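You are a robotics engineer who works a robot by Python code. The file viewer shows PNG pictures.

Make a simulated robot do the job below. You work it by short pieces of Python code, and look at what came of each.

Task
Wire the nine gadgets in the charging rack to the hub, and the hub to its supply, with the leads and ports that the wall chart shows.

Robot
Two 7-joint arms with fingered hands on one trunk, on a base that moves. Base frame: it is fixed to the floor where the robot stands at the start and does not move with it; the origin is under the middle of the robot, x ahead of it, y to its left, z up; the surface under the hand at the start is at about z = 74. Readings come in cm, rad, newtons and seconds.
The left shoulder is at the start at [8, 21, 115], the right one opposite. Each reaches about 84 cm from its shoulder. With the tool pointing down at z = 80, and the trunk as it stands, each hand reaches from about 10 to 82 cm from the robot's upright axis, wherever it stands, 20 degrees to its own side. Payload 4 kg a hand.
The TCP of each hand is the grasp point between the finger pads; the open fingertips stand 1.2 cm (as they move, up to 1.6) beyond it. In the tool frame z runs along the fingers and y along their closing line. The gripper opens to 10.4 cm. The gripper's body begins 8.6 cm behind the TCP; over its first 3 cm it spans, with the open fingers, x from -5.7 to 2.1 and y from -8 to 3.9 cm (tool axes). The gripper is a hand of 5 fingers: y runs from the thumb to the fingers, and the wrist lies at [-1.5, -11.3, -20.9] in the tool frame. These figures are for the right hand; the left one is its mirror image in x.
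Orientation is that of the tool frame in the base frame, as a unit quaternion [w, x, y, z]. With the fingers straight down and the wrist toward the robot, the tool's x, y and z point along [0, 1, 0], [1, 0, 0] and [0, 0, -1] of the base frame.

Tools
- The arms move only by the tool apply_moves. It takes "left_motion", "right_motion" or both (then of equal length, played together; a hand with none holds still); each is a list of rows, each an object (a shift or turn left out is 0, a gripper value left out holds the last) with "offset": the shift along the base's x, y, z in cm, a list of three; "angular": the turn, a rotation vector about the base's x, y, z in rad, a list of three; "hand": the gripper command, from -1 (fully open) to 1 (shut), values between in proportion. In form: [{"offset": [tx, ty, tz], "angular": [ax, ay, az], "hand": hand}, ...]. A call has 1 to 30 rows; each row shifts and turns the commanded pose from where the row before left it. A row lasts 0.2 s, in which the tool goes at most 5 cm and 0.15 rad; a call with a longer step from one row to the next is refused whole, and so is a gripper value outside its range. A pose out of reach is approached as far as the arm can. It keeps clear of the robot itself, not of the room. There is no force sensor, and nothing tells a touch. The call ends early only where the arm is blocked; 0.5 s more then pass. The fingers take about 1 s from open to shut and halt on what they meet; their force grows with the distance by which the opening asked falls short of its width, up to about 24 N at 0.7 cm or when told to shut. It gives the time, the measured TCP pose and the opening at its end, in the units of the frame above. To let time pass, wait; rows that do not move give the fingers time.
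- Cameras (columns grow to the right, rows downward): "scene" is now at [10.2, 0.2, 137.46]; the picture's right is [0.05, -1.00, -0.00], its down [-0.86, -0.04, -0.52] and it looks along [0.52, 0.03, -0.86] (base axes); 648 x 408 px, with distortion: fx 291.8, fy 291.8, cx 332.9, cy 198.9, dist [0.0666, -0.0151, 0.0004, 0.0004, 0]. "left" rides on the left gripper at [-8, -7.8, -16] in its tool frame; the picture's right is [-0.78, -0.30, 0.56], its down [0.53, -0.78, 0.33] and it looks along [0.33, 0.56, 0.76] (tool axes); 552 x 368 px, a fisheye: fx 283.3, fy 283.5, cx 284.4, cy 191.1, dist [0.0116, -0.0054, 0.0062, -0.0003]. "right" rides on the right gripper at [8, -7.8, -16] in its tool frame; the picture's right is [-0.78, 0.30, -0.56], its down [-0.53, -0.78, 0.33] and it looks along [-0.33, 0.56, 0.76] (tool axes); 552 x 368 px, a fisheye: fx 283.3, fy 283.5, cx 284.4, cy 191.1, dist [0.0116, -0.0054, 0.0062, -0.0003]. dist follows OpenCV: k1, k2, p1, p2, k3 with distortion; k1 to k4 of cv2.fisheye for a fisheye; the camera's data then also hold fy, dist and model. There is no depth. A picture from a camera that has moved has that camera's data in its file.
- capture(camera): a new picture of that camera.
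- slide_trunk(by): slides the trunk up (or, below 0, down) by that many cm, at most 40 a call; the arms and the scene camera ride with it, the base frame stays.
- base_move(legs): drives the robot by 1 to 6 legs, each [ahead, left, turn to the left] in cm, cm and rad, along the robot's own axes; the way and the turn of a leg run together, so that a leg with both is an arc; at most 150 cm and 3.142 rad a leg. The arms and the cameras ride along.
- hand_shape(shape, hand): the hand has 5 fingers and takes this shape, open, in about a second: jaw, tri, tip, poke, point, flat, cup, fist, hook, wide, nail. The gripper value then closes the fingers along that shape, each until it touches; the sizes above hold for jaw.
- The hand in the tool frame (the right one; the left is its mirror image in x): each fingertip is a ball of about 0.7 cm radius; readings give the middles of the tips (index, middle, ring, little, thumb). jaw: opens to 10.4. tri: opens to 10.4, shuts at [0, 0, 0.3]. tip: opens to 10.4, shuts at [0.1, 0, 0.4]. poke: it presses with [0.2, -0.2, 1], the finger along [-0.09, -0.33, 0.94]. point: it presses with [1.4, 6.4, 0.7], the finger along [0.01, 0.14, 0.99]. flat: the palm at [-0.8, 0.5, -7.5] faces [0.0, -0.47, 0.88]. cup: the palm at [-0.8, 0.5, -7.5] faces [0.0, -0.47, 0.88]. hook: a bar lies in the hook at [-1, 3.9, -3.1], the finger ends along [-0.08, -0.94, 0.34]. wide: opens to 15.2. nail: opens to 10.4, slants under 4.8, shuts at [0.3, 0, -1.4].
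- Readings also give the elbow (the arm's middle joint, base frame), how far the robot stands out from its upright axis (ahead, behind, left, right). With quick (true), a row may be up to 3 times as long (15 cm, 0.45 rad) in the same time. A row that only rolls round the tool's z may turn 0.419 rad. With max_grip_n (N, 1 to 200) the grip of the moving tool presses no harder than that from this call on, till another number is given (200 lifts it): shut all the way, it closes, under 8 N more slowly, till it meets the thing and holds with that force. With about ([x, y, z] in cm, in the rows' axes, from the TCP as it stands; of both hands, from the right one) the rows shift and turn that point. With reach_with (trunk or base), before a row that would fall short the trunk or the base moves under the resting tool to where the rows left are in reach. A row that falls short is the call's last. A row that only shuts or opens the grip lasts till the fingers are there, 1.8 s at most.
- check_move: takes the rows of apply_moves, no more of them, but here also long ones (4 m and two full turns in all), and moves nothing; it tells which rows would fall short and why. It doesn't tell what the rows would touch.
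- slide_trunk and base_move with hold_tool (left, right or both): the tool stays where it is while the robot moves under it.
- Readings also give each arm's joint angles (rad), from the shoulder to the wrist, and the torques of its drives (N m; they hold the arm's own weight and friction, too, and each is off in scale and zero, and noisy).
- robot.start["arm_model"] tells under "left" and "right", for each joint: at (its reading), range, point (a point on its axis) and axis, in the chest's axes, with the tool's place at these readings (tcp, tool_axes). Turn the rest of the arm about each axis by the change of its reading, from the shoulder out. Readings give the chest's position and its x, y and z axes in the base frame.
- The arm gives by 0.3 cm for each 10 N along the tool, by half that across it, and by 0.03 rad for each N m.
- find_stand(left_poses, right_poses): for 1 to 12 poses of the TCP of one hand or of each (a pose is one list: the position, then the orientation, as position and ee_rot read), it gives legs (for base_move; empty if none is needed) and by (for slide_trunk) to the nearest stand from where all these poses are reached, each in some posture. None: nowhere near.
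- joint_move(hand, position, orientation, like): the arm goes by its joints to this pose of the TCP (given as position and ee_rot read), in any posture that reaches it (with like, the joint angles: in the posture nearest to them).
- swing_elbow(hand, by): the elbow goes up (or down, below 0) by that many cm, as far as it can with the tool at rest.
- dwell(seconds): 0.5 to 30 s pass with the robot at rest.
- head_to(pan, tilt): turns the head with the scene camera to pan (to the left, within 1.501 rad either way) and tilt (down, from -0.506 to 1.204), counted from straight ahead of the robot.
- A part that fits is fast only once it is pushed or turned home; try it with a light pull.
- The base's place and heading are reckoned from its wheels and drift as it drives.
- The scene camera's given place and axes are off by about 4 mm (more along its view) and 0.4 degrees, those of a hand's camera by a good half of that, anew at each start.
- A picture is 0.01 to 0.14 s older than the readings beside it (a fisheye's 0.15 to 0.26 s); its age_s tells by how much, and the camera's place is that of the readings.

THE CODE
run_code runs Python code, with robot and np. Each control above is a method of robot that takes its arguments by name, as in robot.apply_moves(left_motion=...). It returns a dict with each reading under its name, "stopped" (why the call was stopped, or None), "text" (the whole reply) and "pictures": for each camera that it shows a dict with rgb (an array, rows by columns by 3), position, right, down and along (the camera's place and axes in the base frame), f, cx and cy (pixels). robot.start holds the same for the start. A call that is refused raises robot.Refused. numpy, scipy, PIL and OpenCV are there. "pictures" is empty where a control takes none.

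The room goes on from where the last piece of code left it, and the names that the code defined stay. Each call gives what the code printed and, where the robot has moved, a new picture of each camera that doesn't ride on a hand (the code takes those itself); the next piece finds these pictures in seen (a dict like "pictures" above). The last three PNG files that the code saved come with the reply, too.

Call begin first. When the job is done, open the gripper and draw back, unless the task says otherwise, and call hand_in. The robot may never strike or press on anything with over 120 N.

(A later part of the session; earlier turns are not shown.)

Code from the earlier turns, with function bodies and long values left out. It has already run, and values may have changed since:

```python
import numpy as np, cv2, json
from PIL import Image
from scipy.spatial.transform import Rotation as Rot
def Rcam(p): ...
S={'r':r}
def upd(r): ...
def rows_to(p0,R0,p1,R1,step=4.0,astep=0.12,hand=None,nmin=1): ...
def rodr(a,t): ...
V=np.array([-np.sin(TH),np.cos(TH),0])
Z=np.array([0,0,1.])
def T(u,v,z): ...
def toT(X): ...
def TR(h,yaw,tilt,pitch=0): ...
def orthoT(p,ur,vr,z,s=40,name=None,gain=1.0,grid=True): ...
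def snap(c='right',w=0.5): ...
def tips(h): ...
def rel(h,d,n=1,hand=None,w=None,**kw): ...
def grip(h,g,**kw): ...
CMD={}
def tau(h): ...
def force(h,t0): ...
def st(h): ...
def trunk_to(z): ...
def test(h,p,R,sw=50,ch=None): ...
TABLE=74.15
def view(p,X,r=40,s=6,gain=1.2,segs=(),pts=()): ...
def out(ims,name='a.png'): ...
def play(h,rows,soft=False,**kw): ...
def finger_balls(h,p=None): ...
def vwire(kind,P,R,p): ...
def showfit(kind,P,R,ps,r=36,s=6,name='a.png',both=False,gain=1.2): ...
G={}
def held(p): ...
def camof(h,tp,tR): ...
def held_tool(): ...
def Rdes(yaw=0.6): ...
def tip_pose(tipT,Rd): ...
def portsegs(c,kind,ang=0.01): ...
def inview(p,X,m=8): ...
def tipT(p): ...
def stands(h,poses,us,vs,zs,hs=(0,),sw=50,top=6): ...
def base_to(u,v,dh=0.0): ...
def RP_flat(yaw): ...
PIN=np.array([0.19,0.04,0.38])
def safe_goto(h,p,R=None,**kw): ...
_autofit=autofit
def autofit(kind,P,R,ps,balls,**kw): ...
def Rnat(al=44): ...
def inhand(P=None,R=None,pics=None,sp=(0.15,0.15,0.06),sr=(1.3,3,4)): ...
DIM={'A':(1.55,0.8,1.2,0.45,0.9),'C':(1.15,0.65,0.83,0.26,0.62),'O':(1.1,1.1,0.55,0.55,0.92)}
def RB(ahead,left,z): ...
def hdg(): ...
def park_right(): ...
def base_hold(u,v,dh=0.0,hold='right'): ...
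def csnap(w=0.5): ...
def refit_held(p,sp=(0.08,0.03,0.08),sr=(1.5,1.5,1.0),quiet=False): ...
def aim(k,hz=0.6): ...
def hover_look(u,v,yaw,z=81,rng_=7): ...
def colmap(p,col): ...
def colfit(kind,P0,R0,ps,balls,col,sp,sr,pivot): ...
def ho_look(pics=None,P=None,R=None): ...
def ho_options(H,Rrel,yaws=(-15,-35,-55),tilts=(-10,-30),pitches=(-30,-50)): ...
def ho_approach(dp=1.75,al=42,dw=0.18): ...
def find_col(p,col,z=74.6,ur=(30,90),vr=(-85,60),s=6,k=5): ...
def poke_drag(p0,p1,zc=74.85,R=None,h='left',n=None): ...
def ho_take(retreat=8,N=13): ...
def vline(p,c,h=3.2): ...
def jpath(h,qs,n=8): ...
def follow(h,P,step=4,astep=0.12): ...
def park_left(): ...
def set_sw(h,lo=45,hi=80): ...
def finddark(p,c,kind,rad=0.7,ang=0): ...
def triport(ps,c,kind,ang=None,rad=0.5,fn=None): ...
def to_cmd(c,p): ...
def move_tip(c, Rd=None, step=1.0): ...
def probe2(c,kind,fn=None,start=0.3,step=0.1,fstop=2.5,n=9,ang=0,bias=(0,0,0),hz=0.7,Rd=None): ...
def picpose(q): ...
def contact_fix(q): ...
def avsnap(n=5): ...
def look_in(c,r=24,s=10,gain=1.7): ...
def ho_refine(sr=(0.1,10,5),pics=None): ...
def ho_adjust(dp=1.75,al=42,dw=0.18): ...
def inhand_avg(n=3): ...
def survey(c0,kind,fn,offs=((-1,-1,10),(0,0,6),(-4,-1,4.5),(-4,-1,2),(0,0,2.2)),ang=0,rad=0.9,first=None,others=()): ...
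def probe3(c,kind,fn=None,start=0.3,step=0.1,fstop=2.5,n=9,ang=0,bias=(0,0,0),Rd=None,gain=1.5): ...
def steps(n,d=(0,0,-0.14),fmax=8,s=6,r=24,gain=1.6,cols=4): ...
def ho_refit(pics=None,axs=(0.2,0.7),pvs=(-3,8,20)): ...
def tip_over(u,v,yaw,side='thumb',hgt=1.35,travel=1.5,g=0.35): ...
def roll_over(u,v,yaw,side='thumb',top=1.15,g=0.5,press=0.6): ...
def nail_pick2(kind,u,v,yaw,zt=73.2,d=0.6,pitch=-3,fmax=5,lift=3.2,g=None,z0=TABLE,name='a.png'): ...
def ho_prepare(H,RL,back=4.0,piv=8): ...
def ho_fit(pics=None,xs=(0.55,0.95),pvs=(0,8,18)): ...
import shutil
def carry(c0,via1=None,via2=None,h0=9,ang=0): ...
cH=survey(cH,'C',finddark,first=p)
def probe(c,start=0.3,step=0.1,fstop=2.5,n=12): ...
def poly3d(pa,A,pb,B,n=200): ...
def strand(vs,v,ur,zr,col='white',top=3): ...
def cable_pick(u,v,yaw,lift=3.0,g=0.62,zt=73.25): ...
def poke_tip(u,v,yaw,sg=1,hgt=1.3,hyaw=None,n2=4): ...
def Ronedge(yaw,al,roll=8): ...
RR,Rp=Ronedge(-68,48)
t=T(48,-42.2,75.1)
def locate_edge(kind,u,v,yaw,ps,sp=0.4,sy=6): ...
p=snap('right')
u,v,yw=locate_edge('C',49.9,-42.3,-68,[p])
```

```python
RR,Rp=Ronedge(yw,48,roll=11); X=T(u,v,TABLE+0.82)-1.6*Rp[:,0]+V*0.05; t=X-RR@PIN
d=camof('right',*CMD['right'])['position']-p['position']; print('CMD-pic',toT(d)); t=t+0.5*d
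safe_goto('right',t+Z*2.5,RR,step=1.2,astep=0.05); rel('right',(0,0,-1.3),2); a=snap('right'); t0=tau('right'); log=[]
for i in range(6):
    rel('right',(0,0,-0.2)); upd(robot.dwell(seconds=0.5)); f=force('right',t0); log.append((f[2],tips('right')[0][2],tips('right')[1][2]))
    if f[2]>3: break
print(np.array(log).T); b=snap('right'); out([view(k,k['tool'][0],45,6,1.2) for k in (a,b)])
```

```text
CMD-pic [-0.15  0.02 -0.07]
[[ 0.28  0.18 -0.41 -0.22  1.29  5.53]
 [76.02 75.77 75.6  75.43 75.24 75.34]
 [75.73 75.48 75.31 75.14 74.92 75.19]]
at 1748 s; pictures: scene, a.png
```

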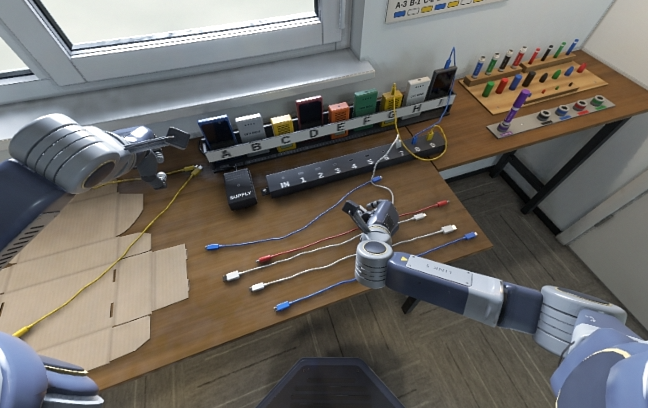

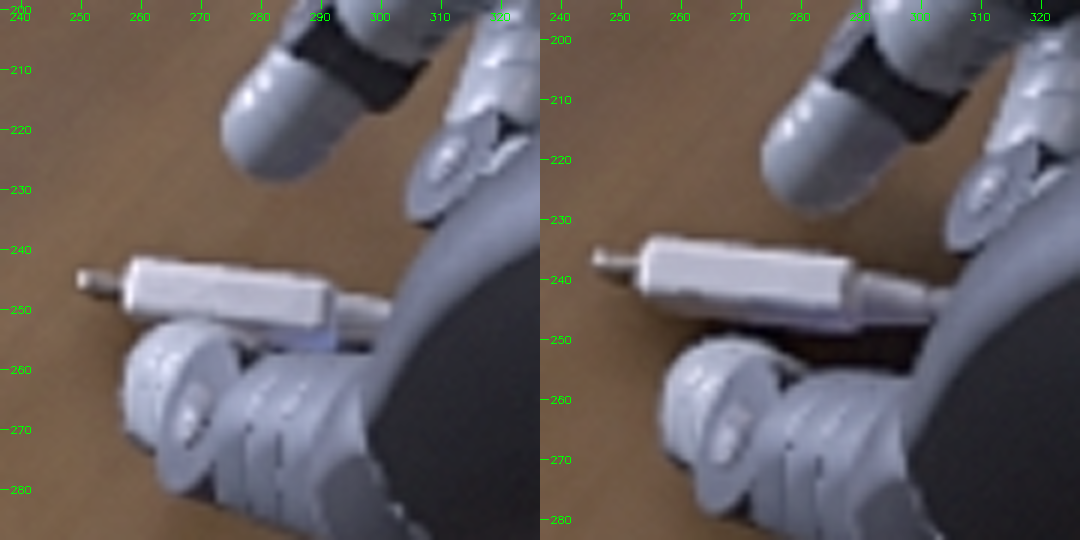

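```python
play('right',[{'offset':(0.12*Rp[:,0]+0.08*Z).tolist()}]); print(grip('right',1.0,max_grip_n=13),S['r']['right_fingertips'][0],S['r']['right_fingertips'][4]); a=snap('right')
rel('right',(0,0,3),4); b=snap('right'); print(S['r']['right_opening'],S['r']['right_fingertips'][0],S['r']['right_fingertips'][4]); out([view(k,k['tool'][0],45,6,1.2) for k in (a,b)])
```

```text
0.43 [0.13, 0.8, 0.4] [0.1, -0.99, 0.17]
0.34 [0.09, 0.82, 0.31] [0.16, -0.99, 0.31]
at 1753 s; pictures: scene, a.png
```

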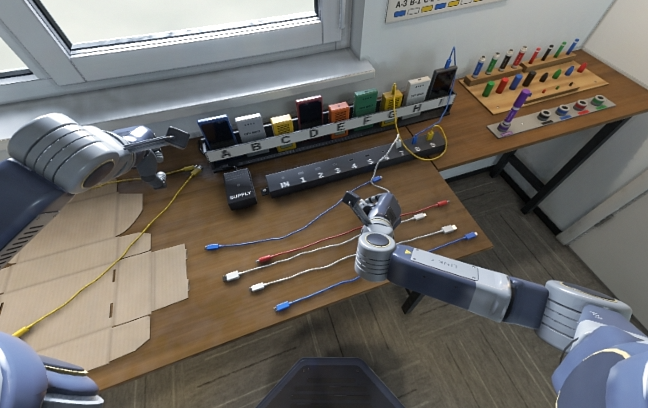

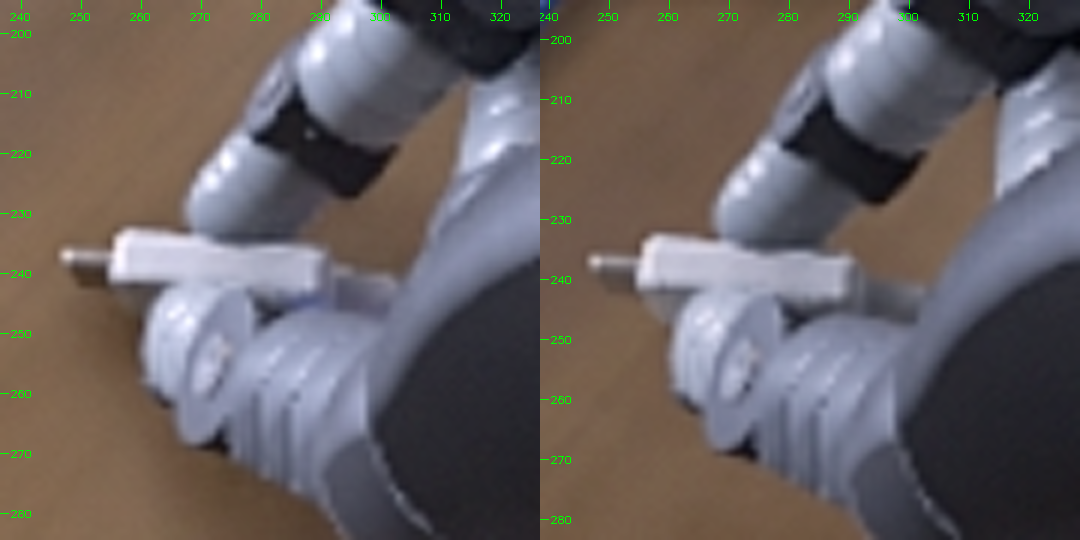

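```python
def present(al,dp,H=None):
    H=RB(50,1,87) if H is None else H; RL=TR('left',hdg()-20,-10,-35); R1=RL@Rot.from_rotvec(np.radians([-7,6,2])).as_matrix(); RR=R1@Rnat(al).T
    S['al']=al; S['dp']=dp; t=H-0.9*RL[:,2]-1.0*R1[:,0]-RR@PIN
    safe_goto('right',t,RR,step=2,astep=0.08); safe_goto('left',H+9*RL[:,0]+Z*8,RL); safe_goto('left',H+8*RL[:,0],RL,step=2); st('left'); st('right')
    inhand(sp=(0.15,0.2,0.06),sr=(2,3,4))
rel('right',(0,0,7),4); G['kind']='C'; G['col']='white'; present(48,1.5)
```

```text
left tcp [ 54.99 -27.24  85.56] q [ 1.27  0.62 -1.86  1.86 -0.04 -0.47  0.85] elb [27.51 16.18 92.03] sw 45 open 2.59
right tcp [ 48.57 -34.02  87.74] q [ 0.47  0.96 -1.13  1.47  1.14 -1.53  1.71] elb [ 17.17 -57.78  98.29] sw 49 open 0.34
open 0.34 score 31.2 ax -0.73 pinch [-0.14  0.04  0.6 ] rot vs natural [ 0.09 -1.81 -2.94]
at 1762 s; pictures: scene, a.png
```

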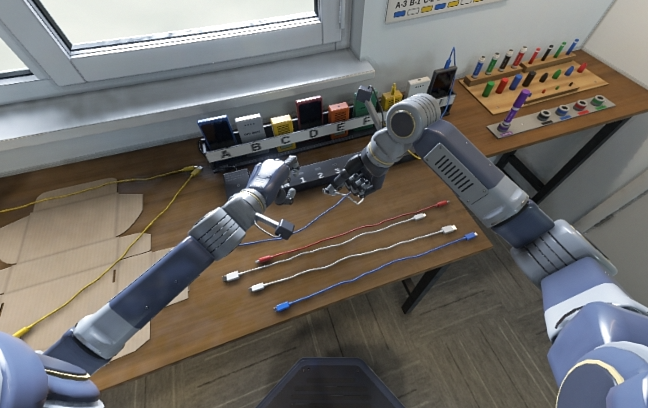

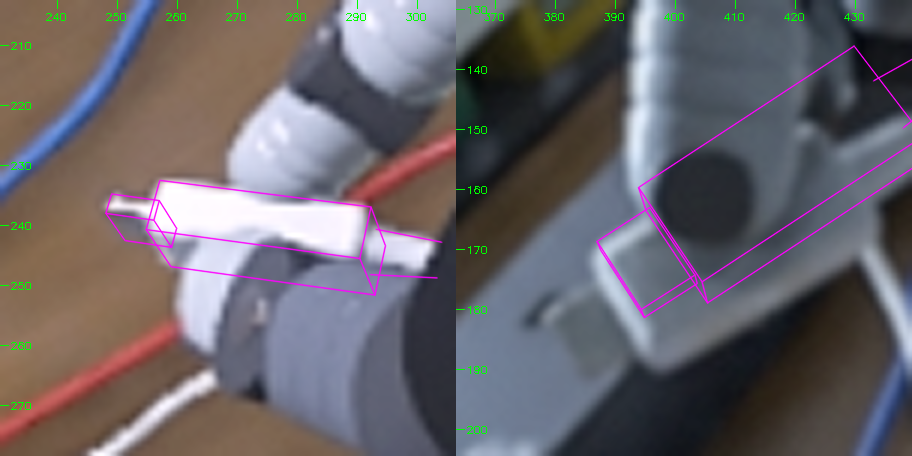

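```python
pr_,pl_=S['pics']; P,R=held(pr_); r_=(P-pr_['position']); r_/=np.linalg.norm(r_); best=None
for dd in (0.15,0.35,0.55):
    inhand(P+dd*r_,R@rodr(Z,np.radians(3)),pics=(pr_,pl_),sp=(0.06,0.12,0.04),sr=(2,1.5,3))
    if best is None or S['score']>best[0]: best=(S['score'],held(pr_))
inhand(*best[1],pics=(pr_,pl_),sp=(0.03,0.05,0.03),sr=(1,1,1))
```

```text
open 0.34 score 39.5 ax -0.09 pinch [-0.29  0.17  0.98] rot vs natural [ 0.82 -2.89 -2.67]
open 0.34 score 39.7 ax -0.11 pinch [-0.3   0.22  1.04] rot vs natural [-1.48 -2.07 -1.03]
open 0.34 score 39.7 ax -0.13 pinch [-0.29  0.24  1.06] rot vs natural [-2.06 -1.69 -1.09]
open 0.34 score 40.4 ax -0.12 pinch [-0.29  0.23  1.05] rot vs natural [-1.92 -1.99 -1.07]
at 1762 s; pictures: a.png
```

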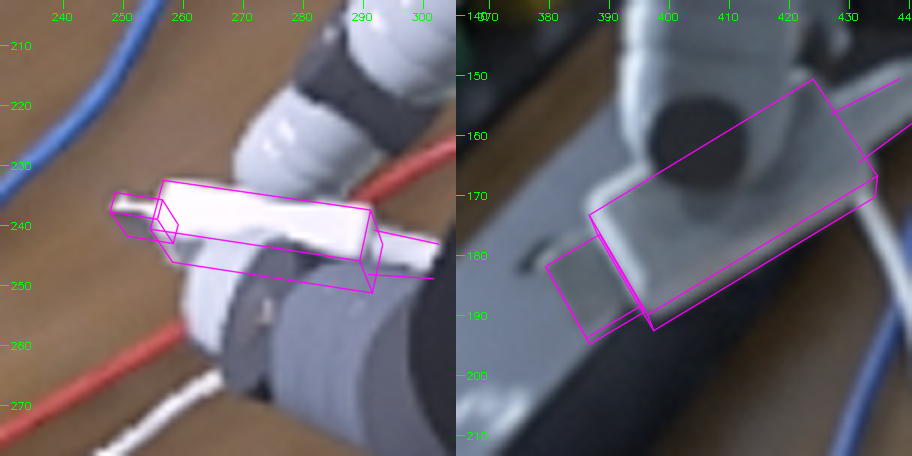

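```python
G['P']=G['P']*(1-0.1/np.linalg.norm(G['P']))
def left_on_plug(front=0.3,dz=-1.05,back=3.0):
    p=snap('right'); P,R=held(p); RL=R@Rot.from_rotvec(np.radians([-7,5,2])).as_matrix().T; t=P-RL@np.array([front,-0.13,dz])
    pl=snap('left',0); c=camof('left',*CMD['left']); t=t+0.7*(c['position']-pl['position'])
    grip('left',0.52,max_grip_n=200); safe_goto('left',t+4*RL[:,0]-1.5*RL[:,2],RL,step=1.5,astep=0.06); play('left',rows_to(*CMD['left'],t+1.2*RL[:,0],RL,1.0))
left_on_plug()
def rel_check():
    pl_=snap('left'); pr_=snap('right',0); P,R=held(pr_)
    P,R=autofit(G['kind'],P,R,[pr_,pl_],finger_balls('right')+finger_balls('left'),sp=(0.05,0.1,0.04),sr=(1,1,1.5),pivot=(-1.5,0,0),quiet=True,sax=0.1,N=300)
    c=camof('left',np.zeros(3),np.eye(3)); RLm=Rcam(pl_)@Rcam(c).T; pL=pl_['position']-RLm@c['position']; e=(P-pL)@RLm
    print('score %.1f'%S['score'],'in left tool',e,'rot',np.degrees(Rot.from_matrix(RLm.T@R).as_rotvec()),'ax %.2f'%S['ax']); showfit(G['kind'],P,R,[pr_,pl_],r=45,s=5,gain=1.2); S['ho']=(P,R); S['pics']=(pr_,pl_); return e
e=rel_check()
```

```text
score 33.1 in left tool [-0.88 -0.16 -1.2 ] rot [-6.68  5.56  1.73] ax -0.11
at 1765 s; pictures: scene, a.png
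```

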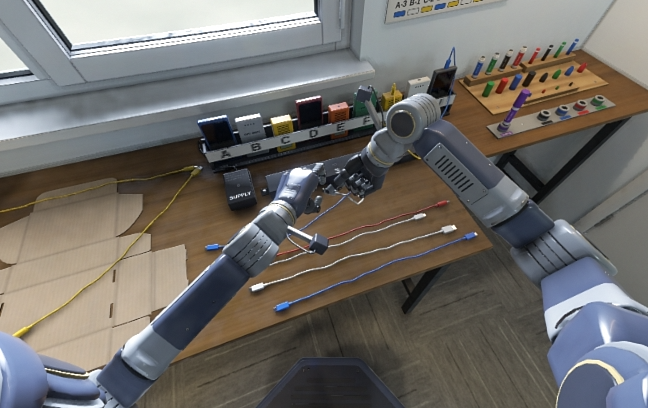

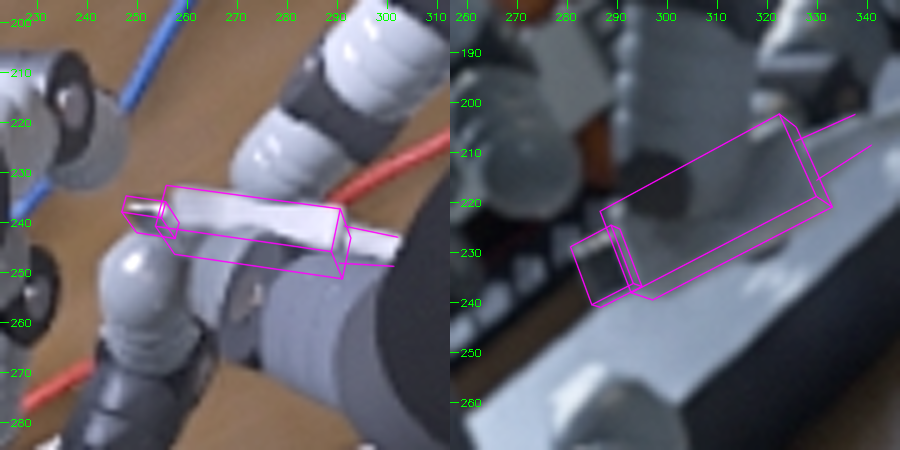

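```python
RL=CMD['left'][1]; play('left',[{'offset':(RL@(e-np.array([0.38,-0.13,-1.08]))/2).tolist()}]*2); e=rel_check(); shutil.copy('a.png','b.png')
print(grip('left',1.0,max_grip_n=5)); e=rel_check()
```

```text
score 17.2 in left tool [ 0.13 -0.14 -0.89] rot [-6.68  5.17  1.5 ] ax 0.00
0.82
score 11.8 in left tool [ 0.11 -0.28 -0.85] rot [-6.79  5.02  1.24] ax -0.06
at 1768 s; pictures: scene, b.png, a.png
```

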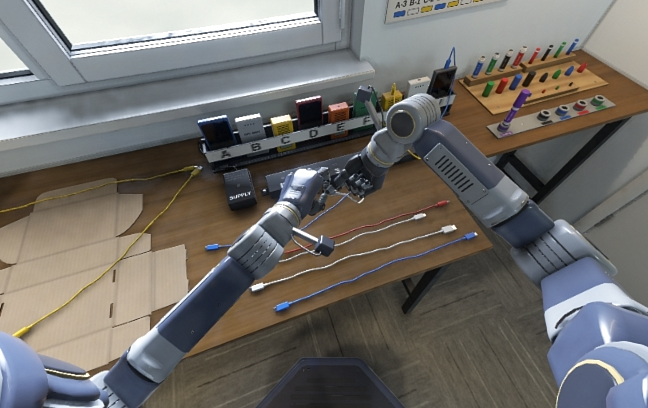

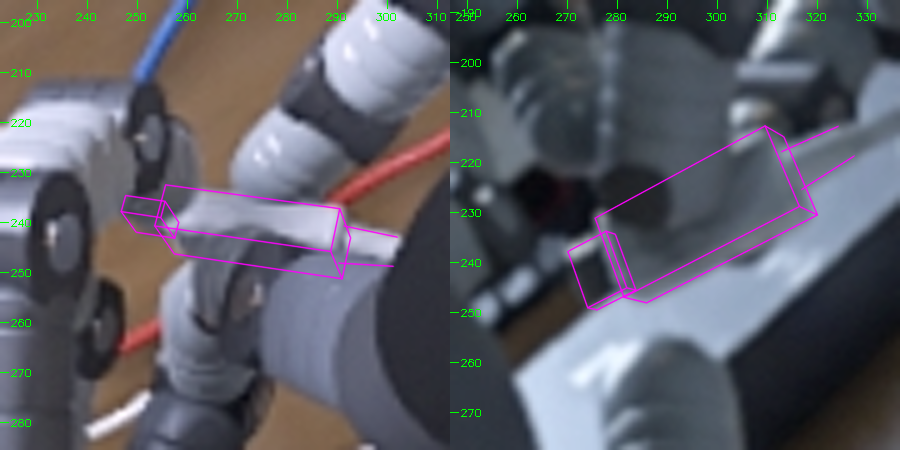

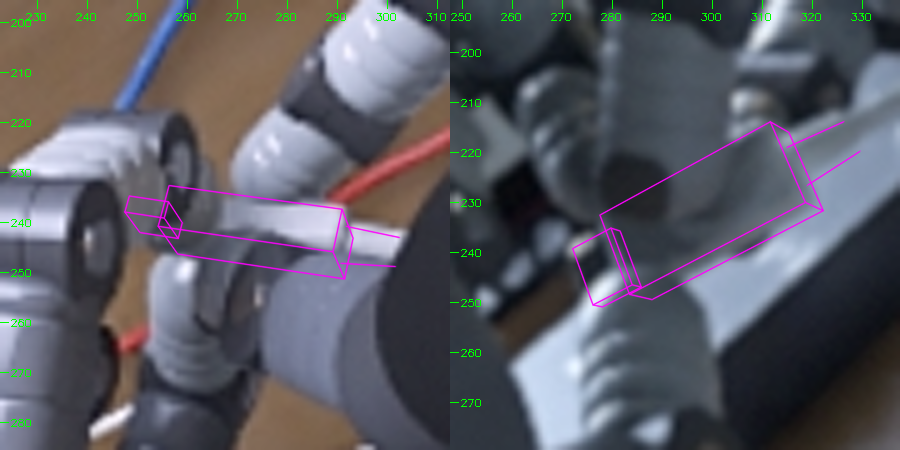

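```python
grip('right',0.55,max_grip_n=200); print(S['r']['left_opening']); e=ho_refine(sr=(2,10,3))
```

```text
0.77
score 19.0 ax -0.39 PIN in plug frame [-1.33  0.68 -0.07] axis vs natural [ 0.99  0.04 -0.1 ]
at 1771 s; pictures: scene, a.png
```

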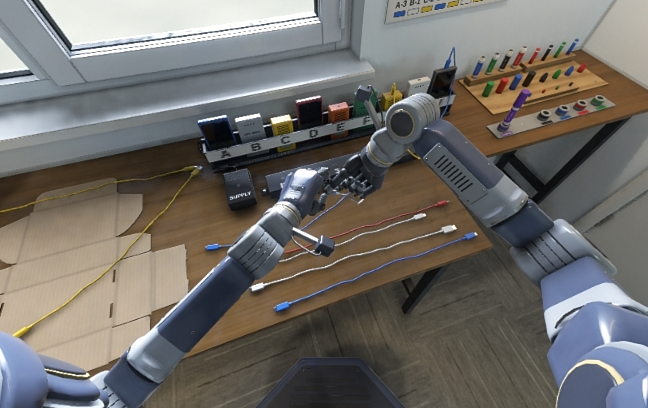

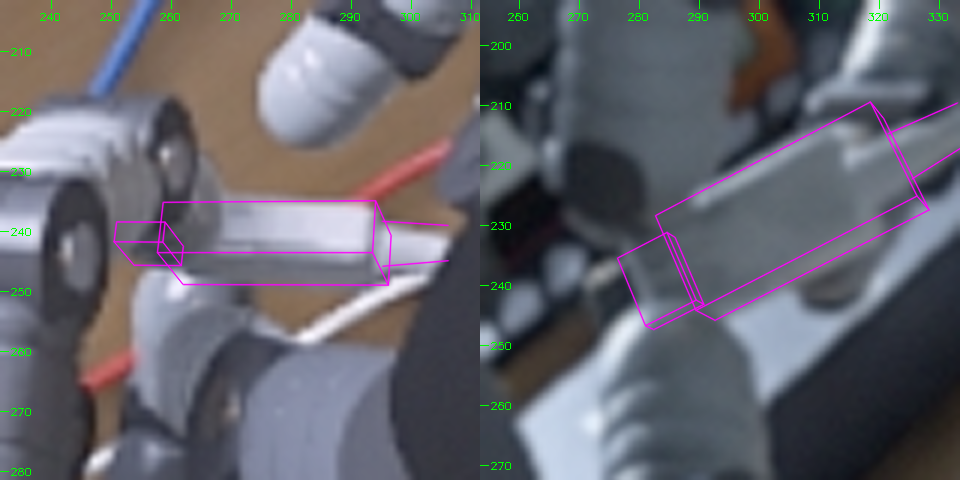

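```python
ho_adjust(dp=1.62,al=42,dw=0.12); e=ho_refine(sr=(2,10,3))
```

```text
score 20.5 ax -0.26 PIN in plug frame [-1.66  0.19 -0.1 ] axis vs natural [ 1.   -0.02  0.05]
at 1773 s; pictures: scene, a.png
```

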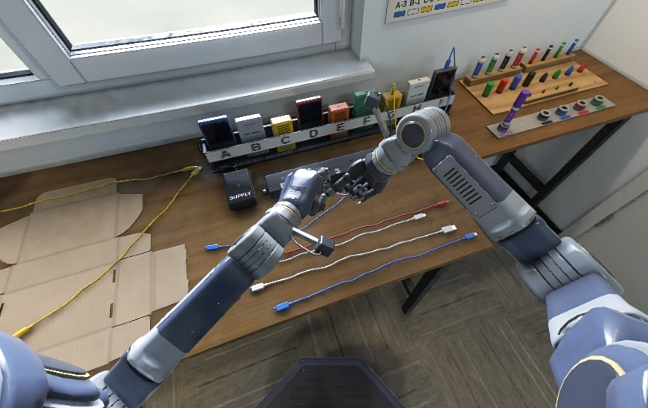

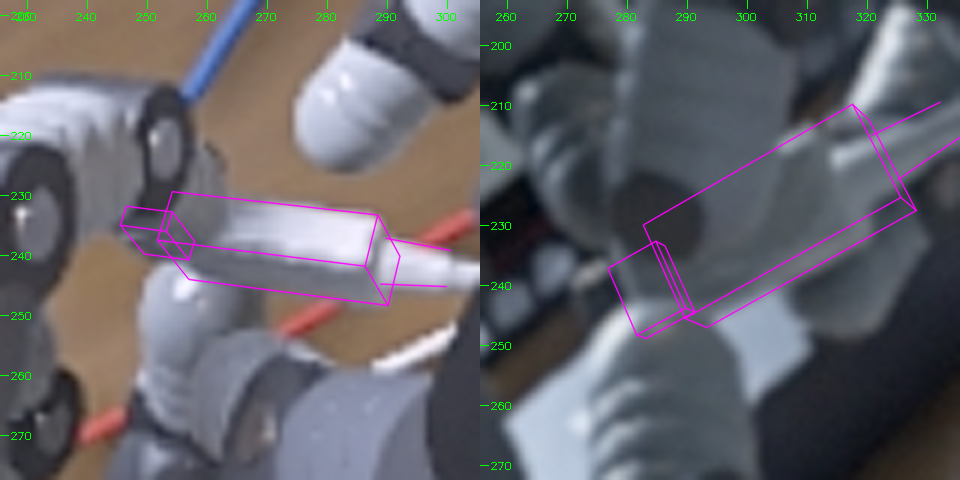

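```python
R1=S['ho'][1]; play('right',[{'offset':(-0.08*R1[:,1]+0.05*R1[:,0]).tolist()}]); ho_take(N=13)
def pinch_off():
    Pt,Rt=held_tool(); e=(PIN-Pt)@Rt; print('PIN in plug frame',e); return e
pinch_off()
```

```text
right grip 0.19 [0.11, 0.5, 0.41] [0.04, -0.9, 0.28]
open 0.27 score 27.8 ax -0.24 pinch [ 0.17 -0.14  0.33] rot vs natural [-1.1   8.38  1.64]
PIN in plug frame [-1.62 -0.03  0.18]
at 1780 s; pictures: scene, a.png
```

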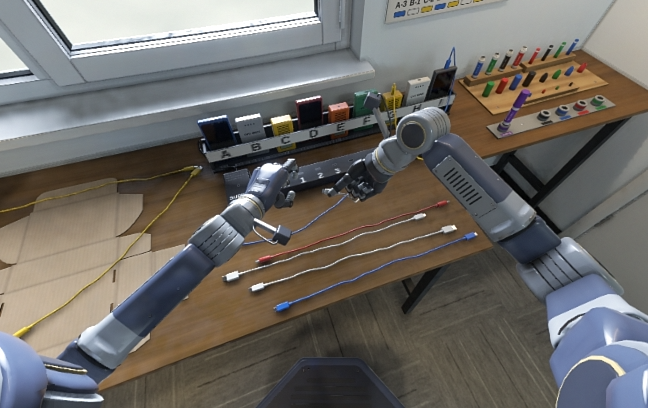

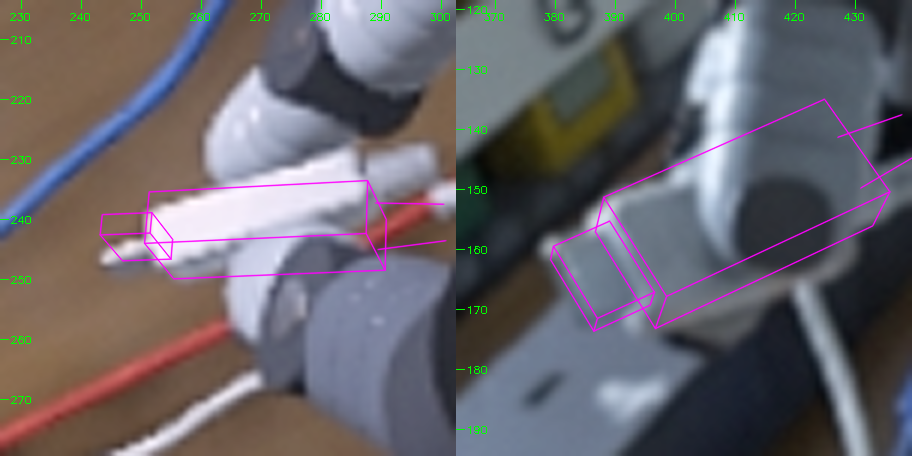

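```python
ims=[]
for N in (8,5):
    grip('right',1.0,max_grip_n=N); a=snap('right',1.0); print(N,S['r']['right_opening'],S['r']['right_fingertips'][0],S['r']['right_fingertips'][4]); b=snap('left',0); X=a['tool'][0]; ims+=[view(a,X,36,5,1.1),view(b,X,36,5,1.3)]
out(ims)
```

```text
8 0.21 [0.1, 0.65, 0.49] [0.19, -1.11, 0.32]
5 0.21 [0.09, 0.69, 0.45] [0.08, -1.11, 0.3]
at 1785 s; pictures: scene, a.png
```

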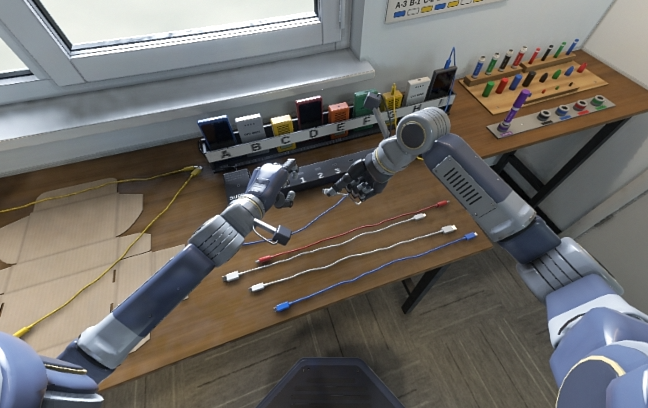

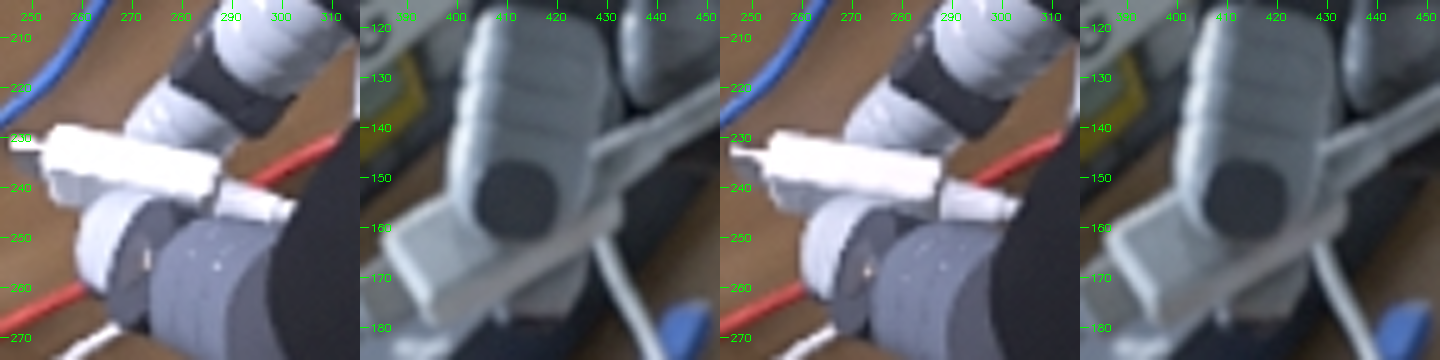

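```python
grip('right',1.0,max_grip_n=9); upd(robot.dwell(seconds=1.0)); print(S['r']['right_opening'],S['r']['right_fingertips'][0],S['r']['right_fingertips'][4])
def inhand2(pics=None,dys=(-8,0,8),dds=(-0.2,0.15)):
    if pics is None: pl_=snap('left'); pr_=snap('right',0)
    else: pr_,pl_=pics
    c=camof('right',np.zeros(3),np.eye(3)); tR=Rcam(pr_)@Rcam(c).T; tp=pr_['position']-tR@c['position']; Rn=Rnat(S['al']); best=None; balls=finger_balls('right')
    for dy in dys:
        for dd in dds:
            R0=tR@Rn@rodr(np.array([0,1.,0]),np.radians(dy)); P0=tp+tR@PIN+S['dp']*R0[:,0]-(0.2+dd)*R0[:,1]
            P,R=autofit(G['kind'],P0,R0,[pr_,pl_],balls,sp=(0.15,0.12,0.06),sr=(3 if G['kind']!='O' else 0.1,3,3),pivot=(-1.65,0,0),quiet=True,sax=0.1,N=300)
            if best is None or S['score']>best[0]: best=(S['score'],P,R)
    inhand(best[1],best[2],pics=(pr_,pl_),sp=(0.04,0.04,0.03),sr=(1.5 if G['kind']!='O' else 0.1,1,1)); return pinch_off()
inhand2()
```

```text
0.0 [0.16, 0.65, 0.41] [0.04, -0.98, 0.26]
open 0.0 score 42.3 ax -0.13 pinch [0.09 0.1  0.6 ] rot vs natural [ 3.41 -3.18  1.72]
PIN in plug frame [-1.71  0.22 -0.06]
at 1788 s; pictures: scene, a.png
```

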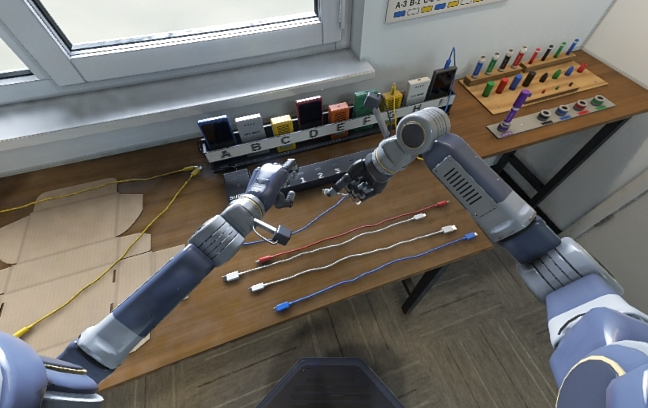

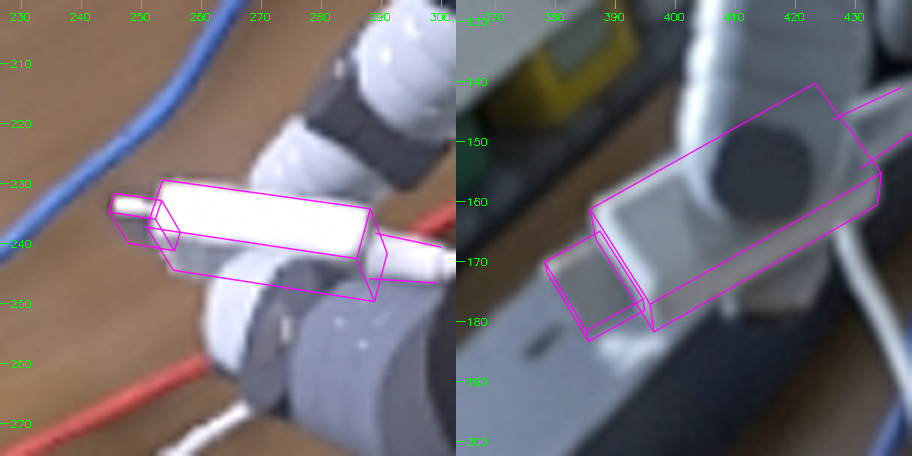

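```python
inhand_avg(); park_left(); safe_goto('right',T(54,-42,94),step=2); trunk_to(123); base_hold(4,-35,0); st('right'); st('left')
def carry(c0,via1=None,via2=None,h0=9,ang=0,avg=True):
    if avg: inhand_avg(); park_left()
    t=toT(CMD['right'][0]); c0=np.array(c0,float); tp,tR=tip_pose(c0+[-4,0,h0],Rdes(ang))
    safe_goto('right',T(*(via1 if via1 is not None else (t[0]+3,0.6*t[1]+0.4*c0[1],99))),step=2.5)
    safe_goto('right',T(*(via2 if via2 is not None else (63,0.1*t[1]+0.9*c0[1],102))),tR,step=2,astep=0.08); set_sw('right',45,75)
    safe_goto('right',tp,tR,step=2); p=snap('right'); Image.fromarray(p['rgb']).resize((828,552),Image.LANCZOS).save('b.png'); return p
p=carry(cH,avg=False); print(finddark(p,cH,'C',2.0))
```

```text
depths [20.83 20.67 20.8  20.53]
goto err right [ 0.04 -0.18  0.41]
chest [5.42, -15.36, 123.15]
base (array([  4.28, -34.91]), np.float64(0.018137672084470646))
right tcp [ 54.09 -41.68 101.41] q [ 0.74  0.93 -1.06  1.77  1.09 -1.59  1.99] elb [ 29.04 -72.47 104.12] sw 45 open 0.03
left tcp [ 51.9   -0.87 108.87] q [ 1.26  1.35 -1.21  2.04  0.85 -1.55  0.94] elb [ 18.26  14.7  115.84] sw 68 open 2.63
right tcp [ 63.28 -68.34 102.01] q [ 0.8   1.19 -1.42  1.62  0.17 -1.61  0.46] elb [ 31.17 -76.79 111.86] sw 68 open 0.0
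(array([ 77.36, -71.76,  88.04]), 117.72439575195312)
at 1817 s; pictures: scene, b.png
```

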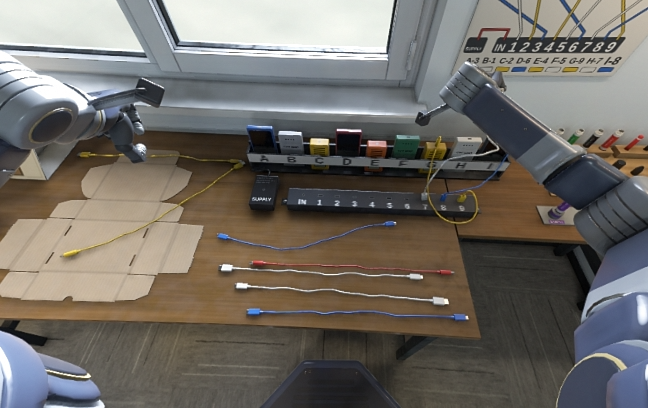

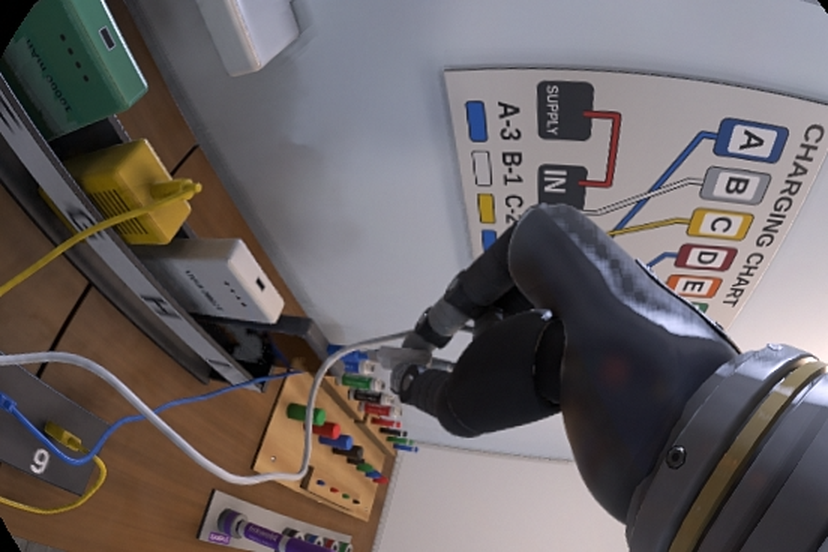

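```python
cH=survey(cH,'C',finddark,first=p); shutil.copy('a.png','b.png')
qs=[k for k in S['ps'] if inview(k,T(77.3,-54.7,88.1),15)[0]]; cF=triport(qs,np.array([77.3,-54.7,88.05]),'C',0,1.0,finddark) if len(qs)>2 else None
```

```text
tri [ 77.56 -71.95  88.01] d [ 0.27 -0.23 -0.03] res [0.151, 0.058, 0.091, 0.06, 0.091, 0.149] sc [118, 91, 92, 92, 84, 77]
autofit shift [0.04 0.   0.15] rot [ 0.09  1.7  -0.05] ax 0.00 score 11.4
tilt [-0.04 -0.   -1.  ] yaw -0.15785922877385494
at 1827 s; pictures: scene, a.png, b.png
```

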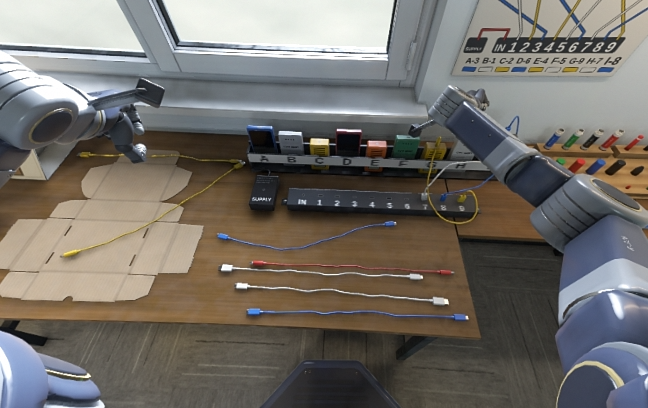

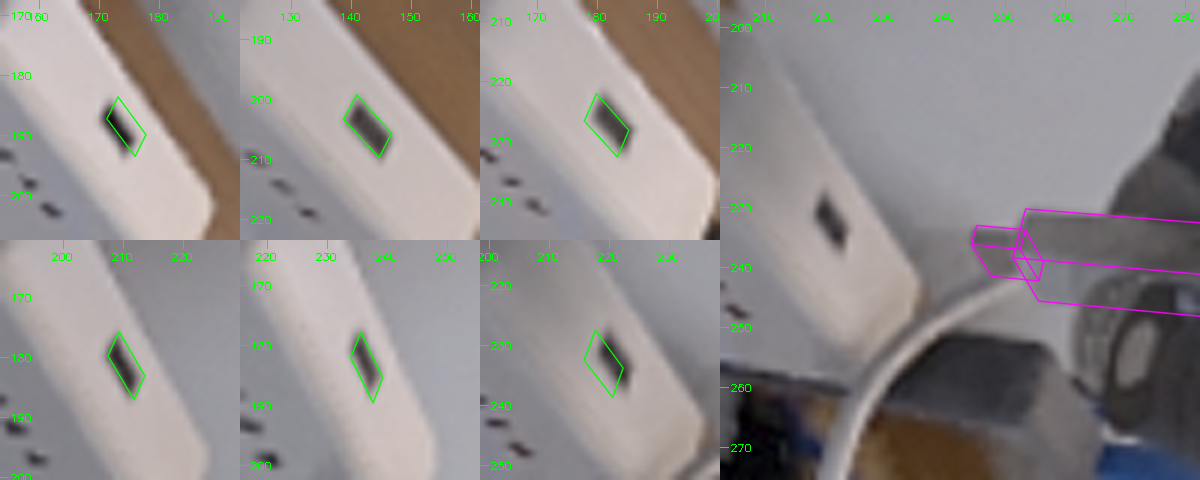

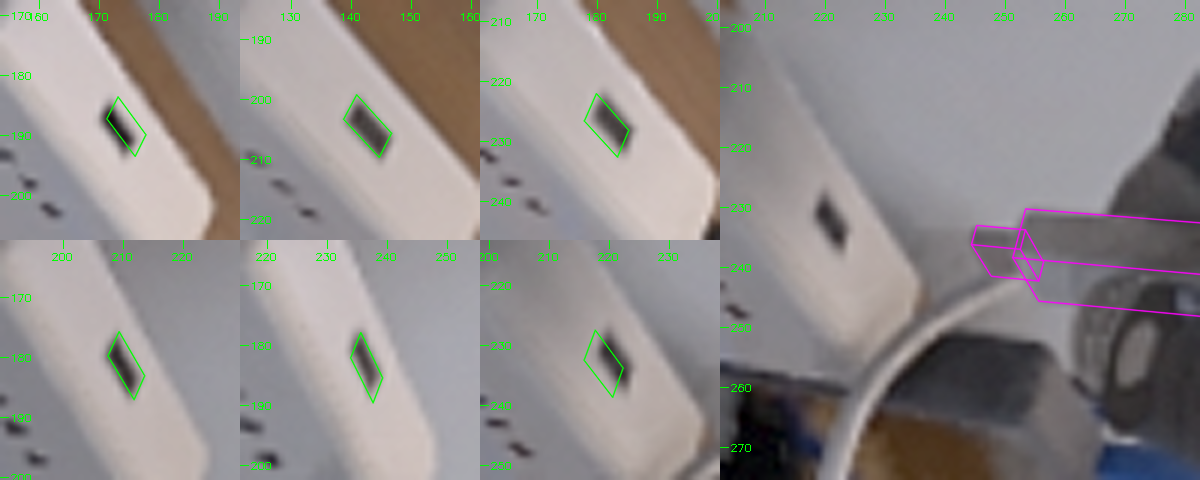

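```python
q=probe3(cH,'C',Rd=Rdes(0),gain=1.3)
```

```text
pic-CMD sd [0.06 0.04 0.06] local [-0.07  0.08  0.  ] 57 tilt [-0. -0. -1.]
[[ 0.2   0.1   0.   -0.1  -0.2  -0.3 ]
 [ 0.08  0.11 -0.3  -0.19  1.85  3.39]]
at 1841 s; pictures: scene, a.png
```

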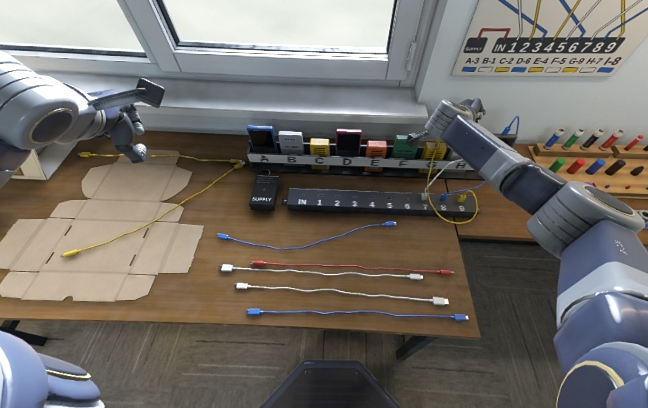

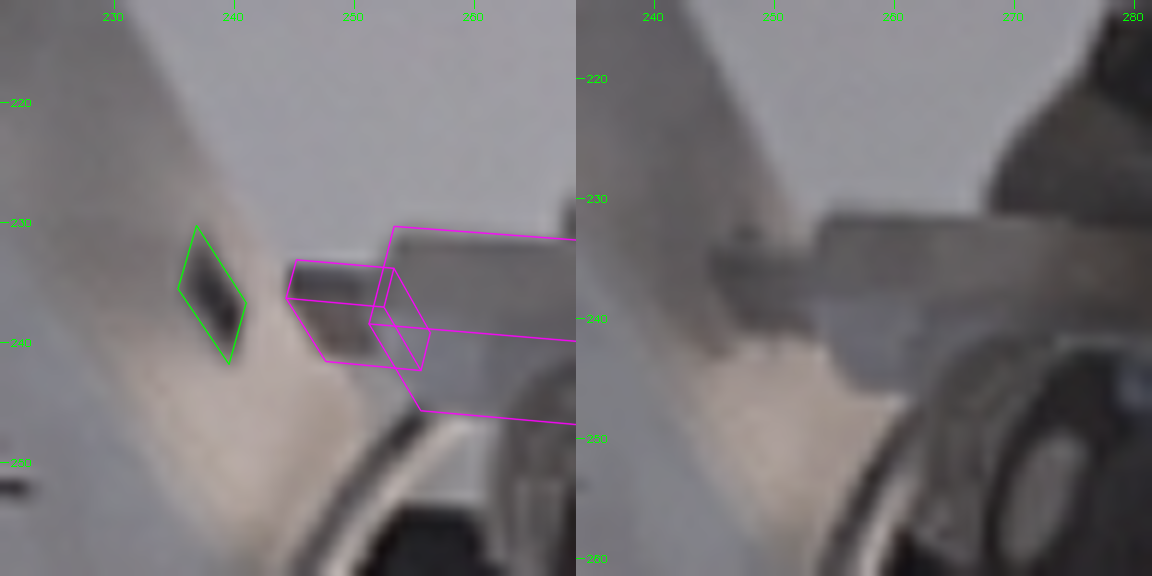

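```python
def reprobe(q,d,kind=None,gain=1.3,ang=0,fn=None):
    # d: distance along the line of sight by which the port lies farther than thought
    kind=kind or G['kind']; o=toT(S['pre']['position']); r=(q-o)/np.linalg.norm(q-o); c=q+d*r
    rel('right',(0,0,1.3),2); rel('right',c-tipT(camof('right',*CMD['right']))+[0,0,1.0]); rel('right',(0,0,-0.35)); p=csnap(); refit_held(p,sp=(0.06,0.02,0.08),sr=(0.5,2,0.5),quiet=True)
    q,sc=(fn or finddark)(p,c,kind,0.3,ang); print('local',q-c,round(sc),'tilt',toT(held(p)[1][:,0])); S['pre']=p
    probe(q); l=S['last']; P,R=held(p)
    out([view(p,T(*q)+Z*0.6,24,12,gain,segs=[(vwire(G['kind'],P,R,p),(255,0,255)),(portsegs(q,kind,ang),(0,255,0))]),view(l,T(*q)+Z*0.6,24,12,gain)]); return q
q=reprobe(q,0.33)
```

```text
local [0.01 0.02 0.  ] 50 tilt [-0.02 -0.   -1.  ]
[[ 0.2   0.1   0.   -0.1  -0.2  -0.3 ]
 [ 0.68 -0.04  1.36  1.75  2.29  2.85]]
at 1852 s; pictures: scene, a.png
```

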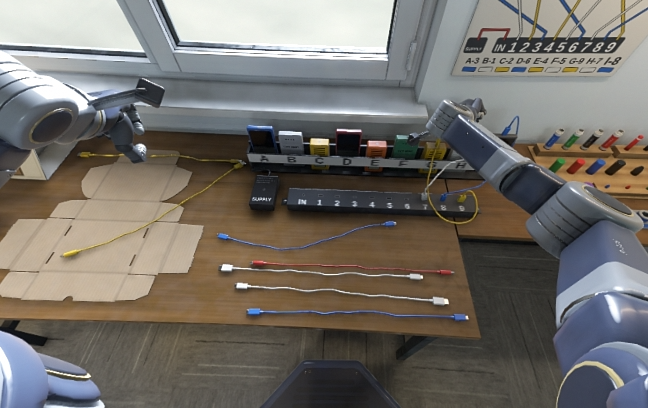

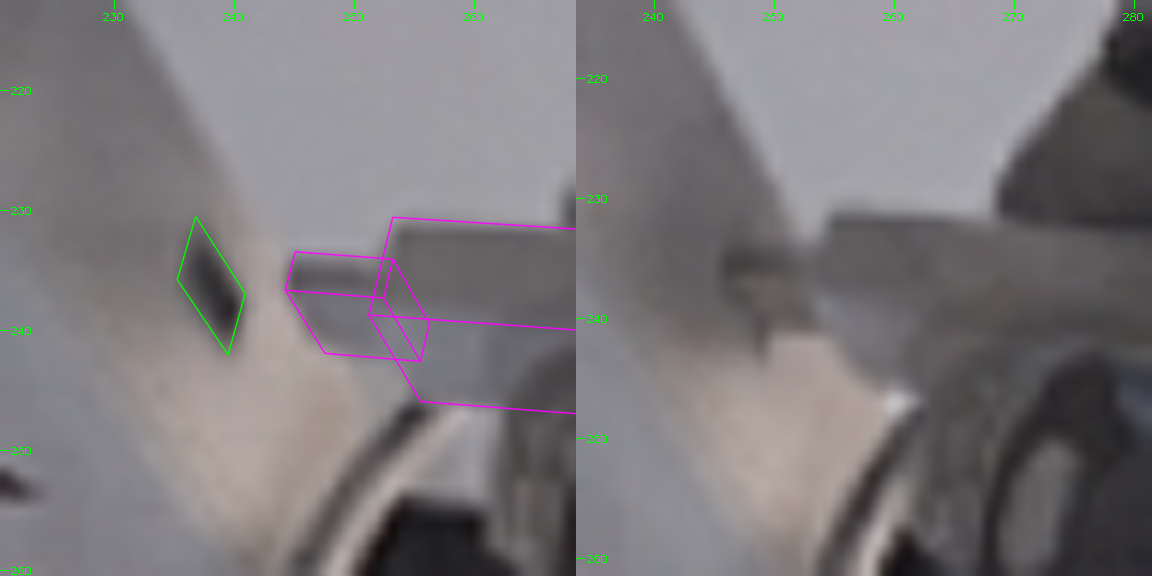

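```python
steps(8,d=(-0.01,0.0,-0.14),fmax=7,gain=1.4)
```

```text
[[-0.8 -0.4 -0.5]
 [ 0.4  0.4  0.3]
 [ 4.4  6.1  8.2]] thumb [-0.13, -1.01, 0.2] idx [0.13, 0.57, 0.39]
at 1855 s; pictures: scene, a.png
```

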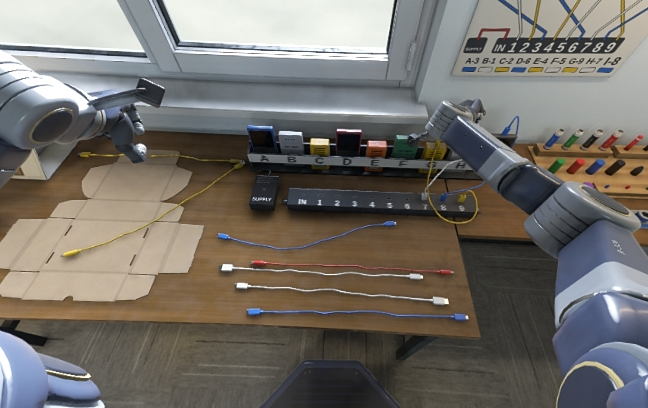

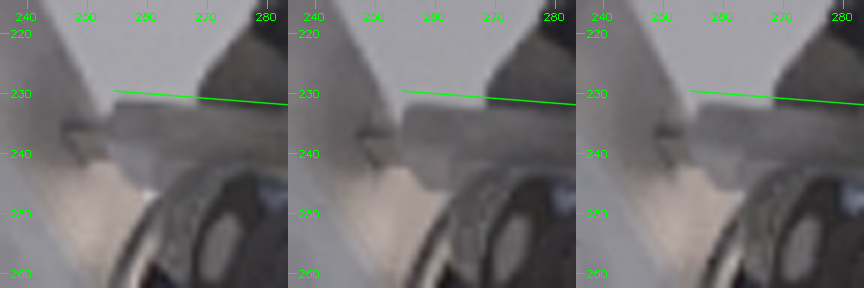

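```python
rel('right',(-0.06,0,0)); grip('right',1.0,max_grip_n=12); steps(8,d=(-0.015,0.0,-0.13),fmax=11.5,gain=1.4)
```

```text
[[ 0.3  0.1  2.8  3.4  2.9  2.6]
 [-0.1  0.1 -0.1 -0.5  0.6  1. ]
 [ 6.7  9.   8.6 10.  10.8 11.8]] thumb [-0.16, -0.71, 0.11] idx [0.94, 0.64, 0.53]
at 1861 s; pictures: scene, a.png
```

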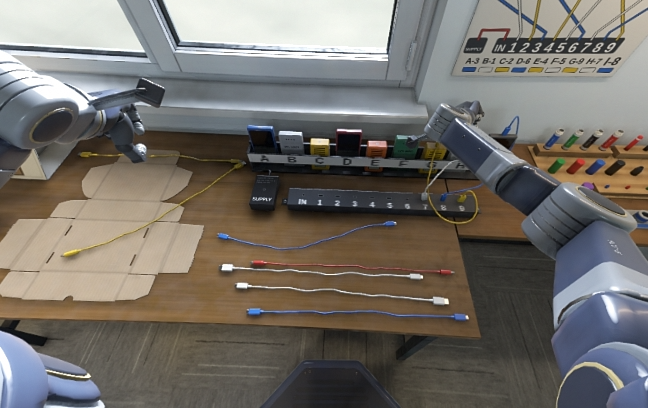

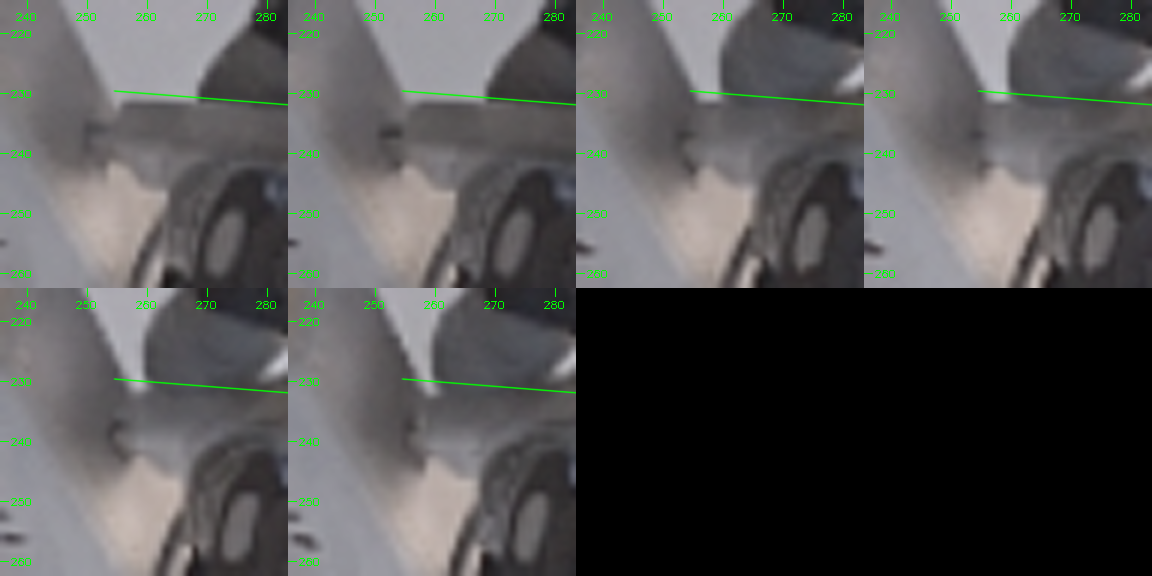

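```python
rel('right',(0,0,0.35),2); steps(1,d=(0,0,0.3),fmax=20,gain=1.4,s=8); shutil.copy('a.png','b.png'); grip('right',1.0,max_grip_n=7); upd(robot.dwell(seconds=0.8)); steps(1,d=(0,0,0.0),fmax=20,gain=1.4,s=8)
```

```text
[[3.3]
 [0.5]
 [4.4]] thumb [-0.12, -0.75, 0.07] idx [0.94, 0.64, 0.53]
[[0.8]
 [2.9]
 [2.6]] thumb [-0.42, -1.01, 0.29] idx [0.15, 0.7, 0.5]
at 1865 s; pictures: scene, b.png, a.png
```

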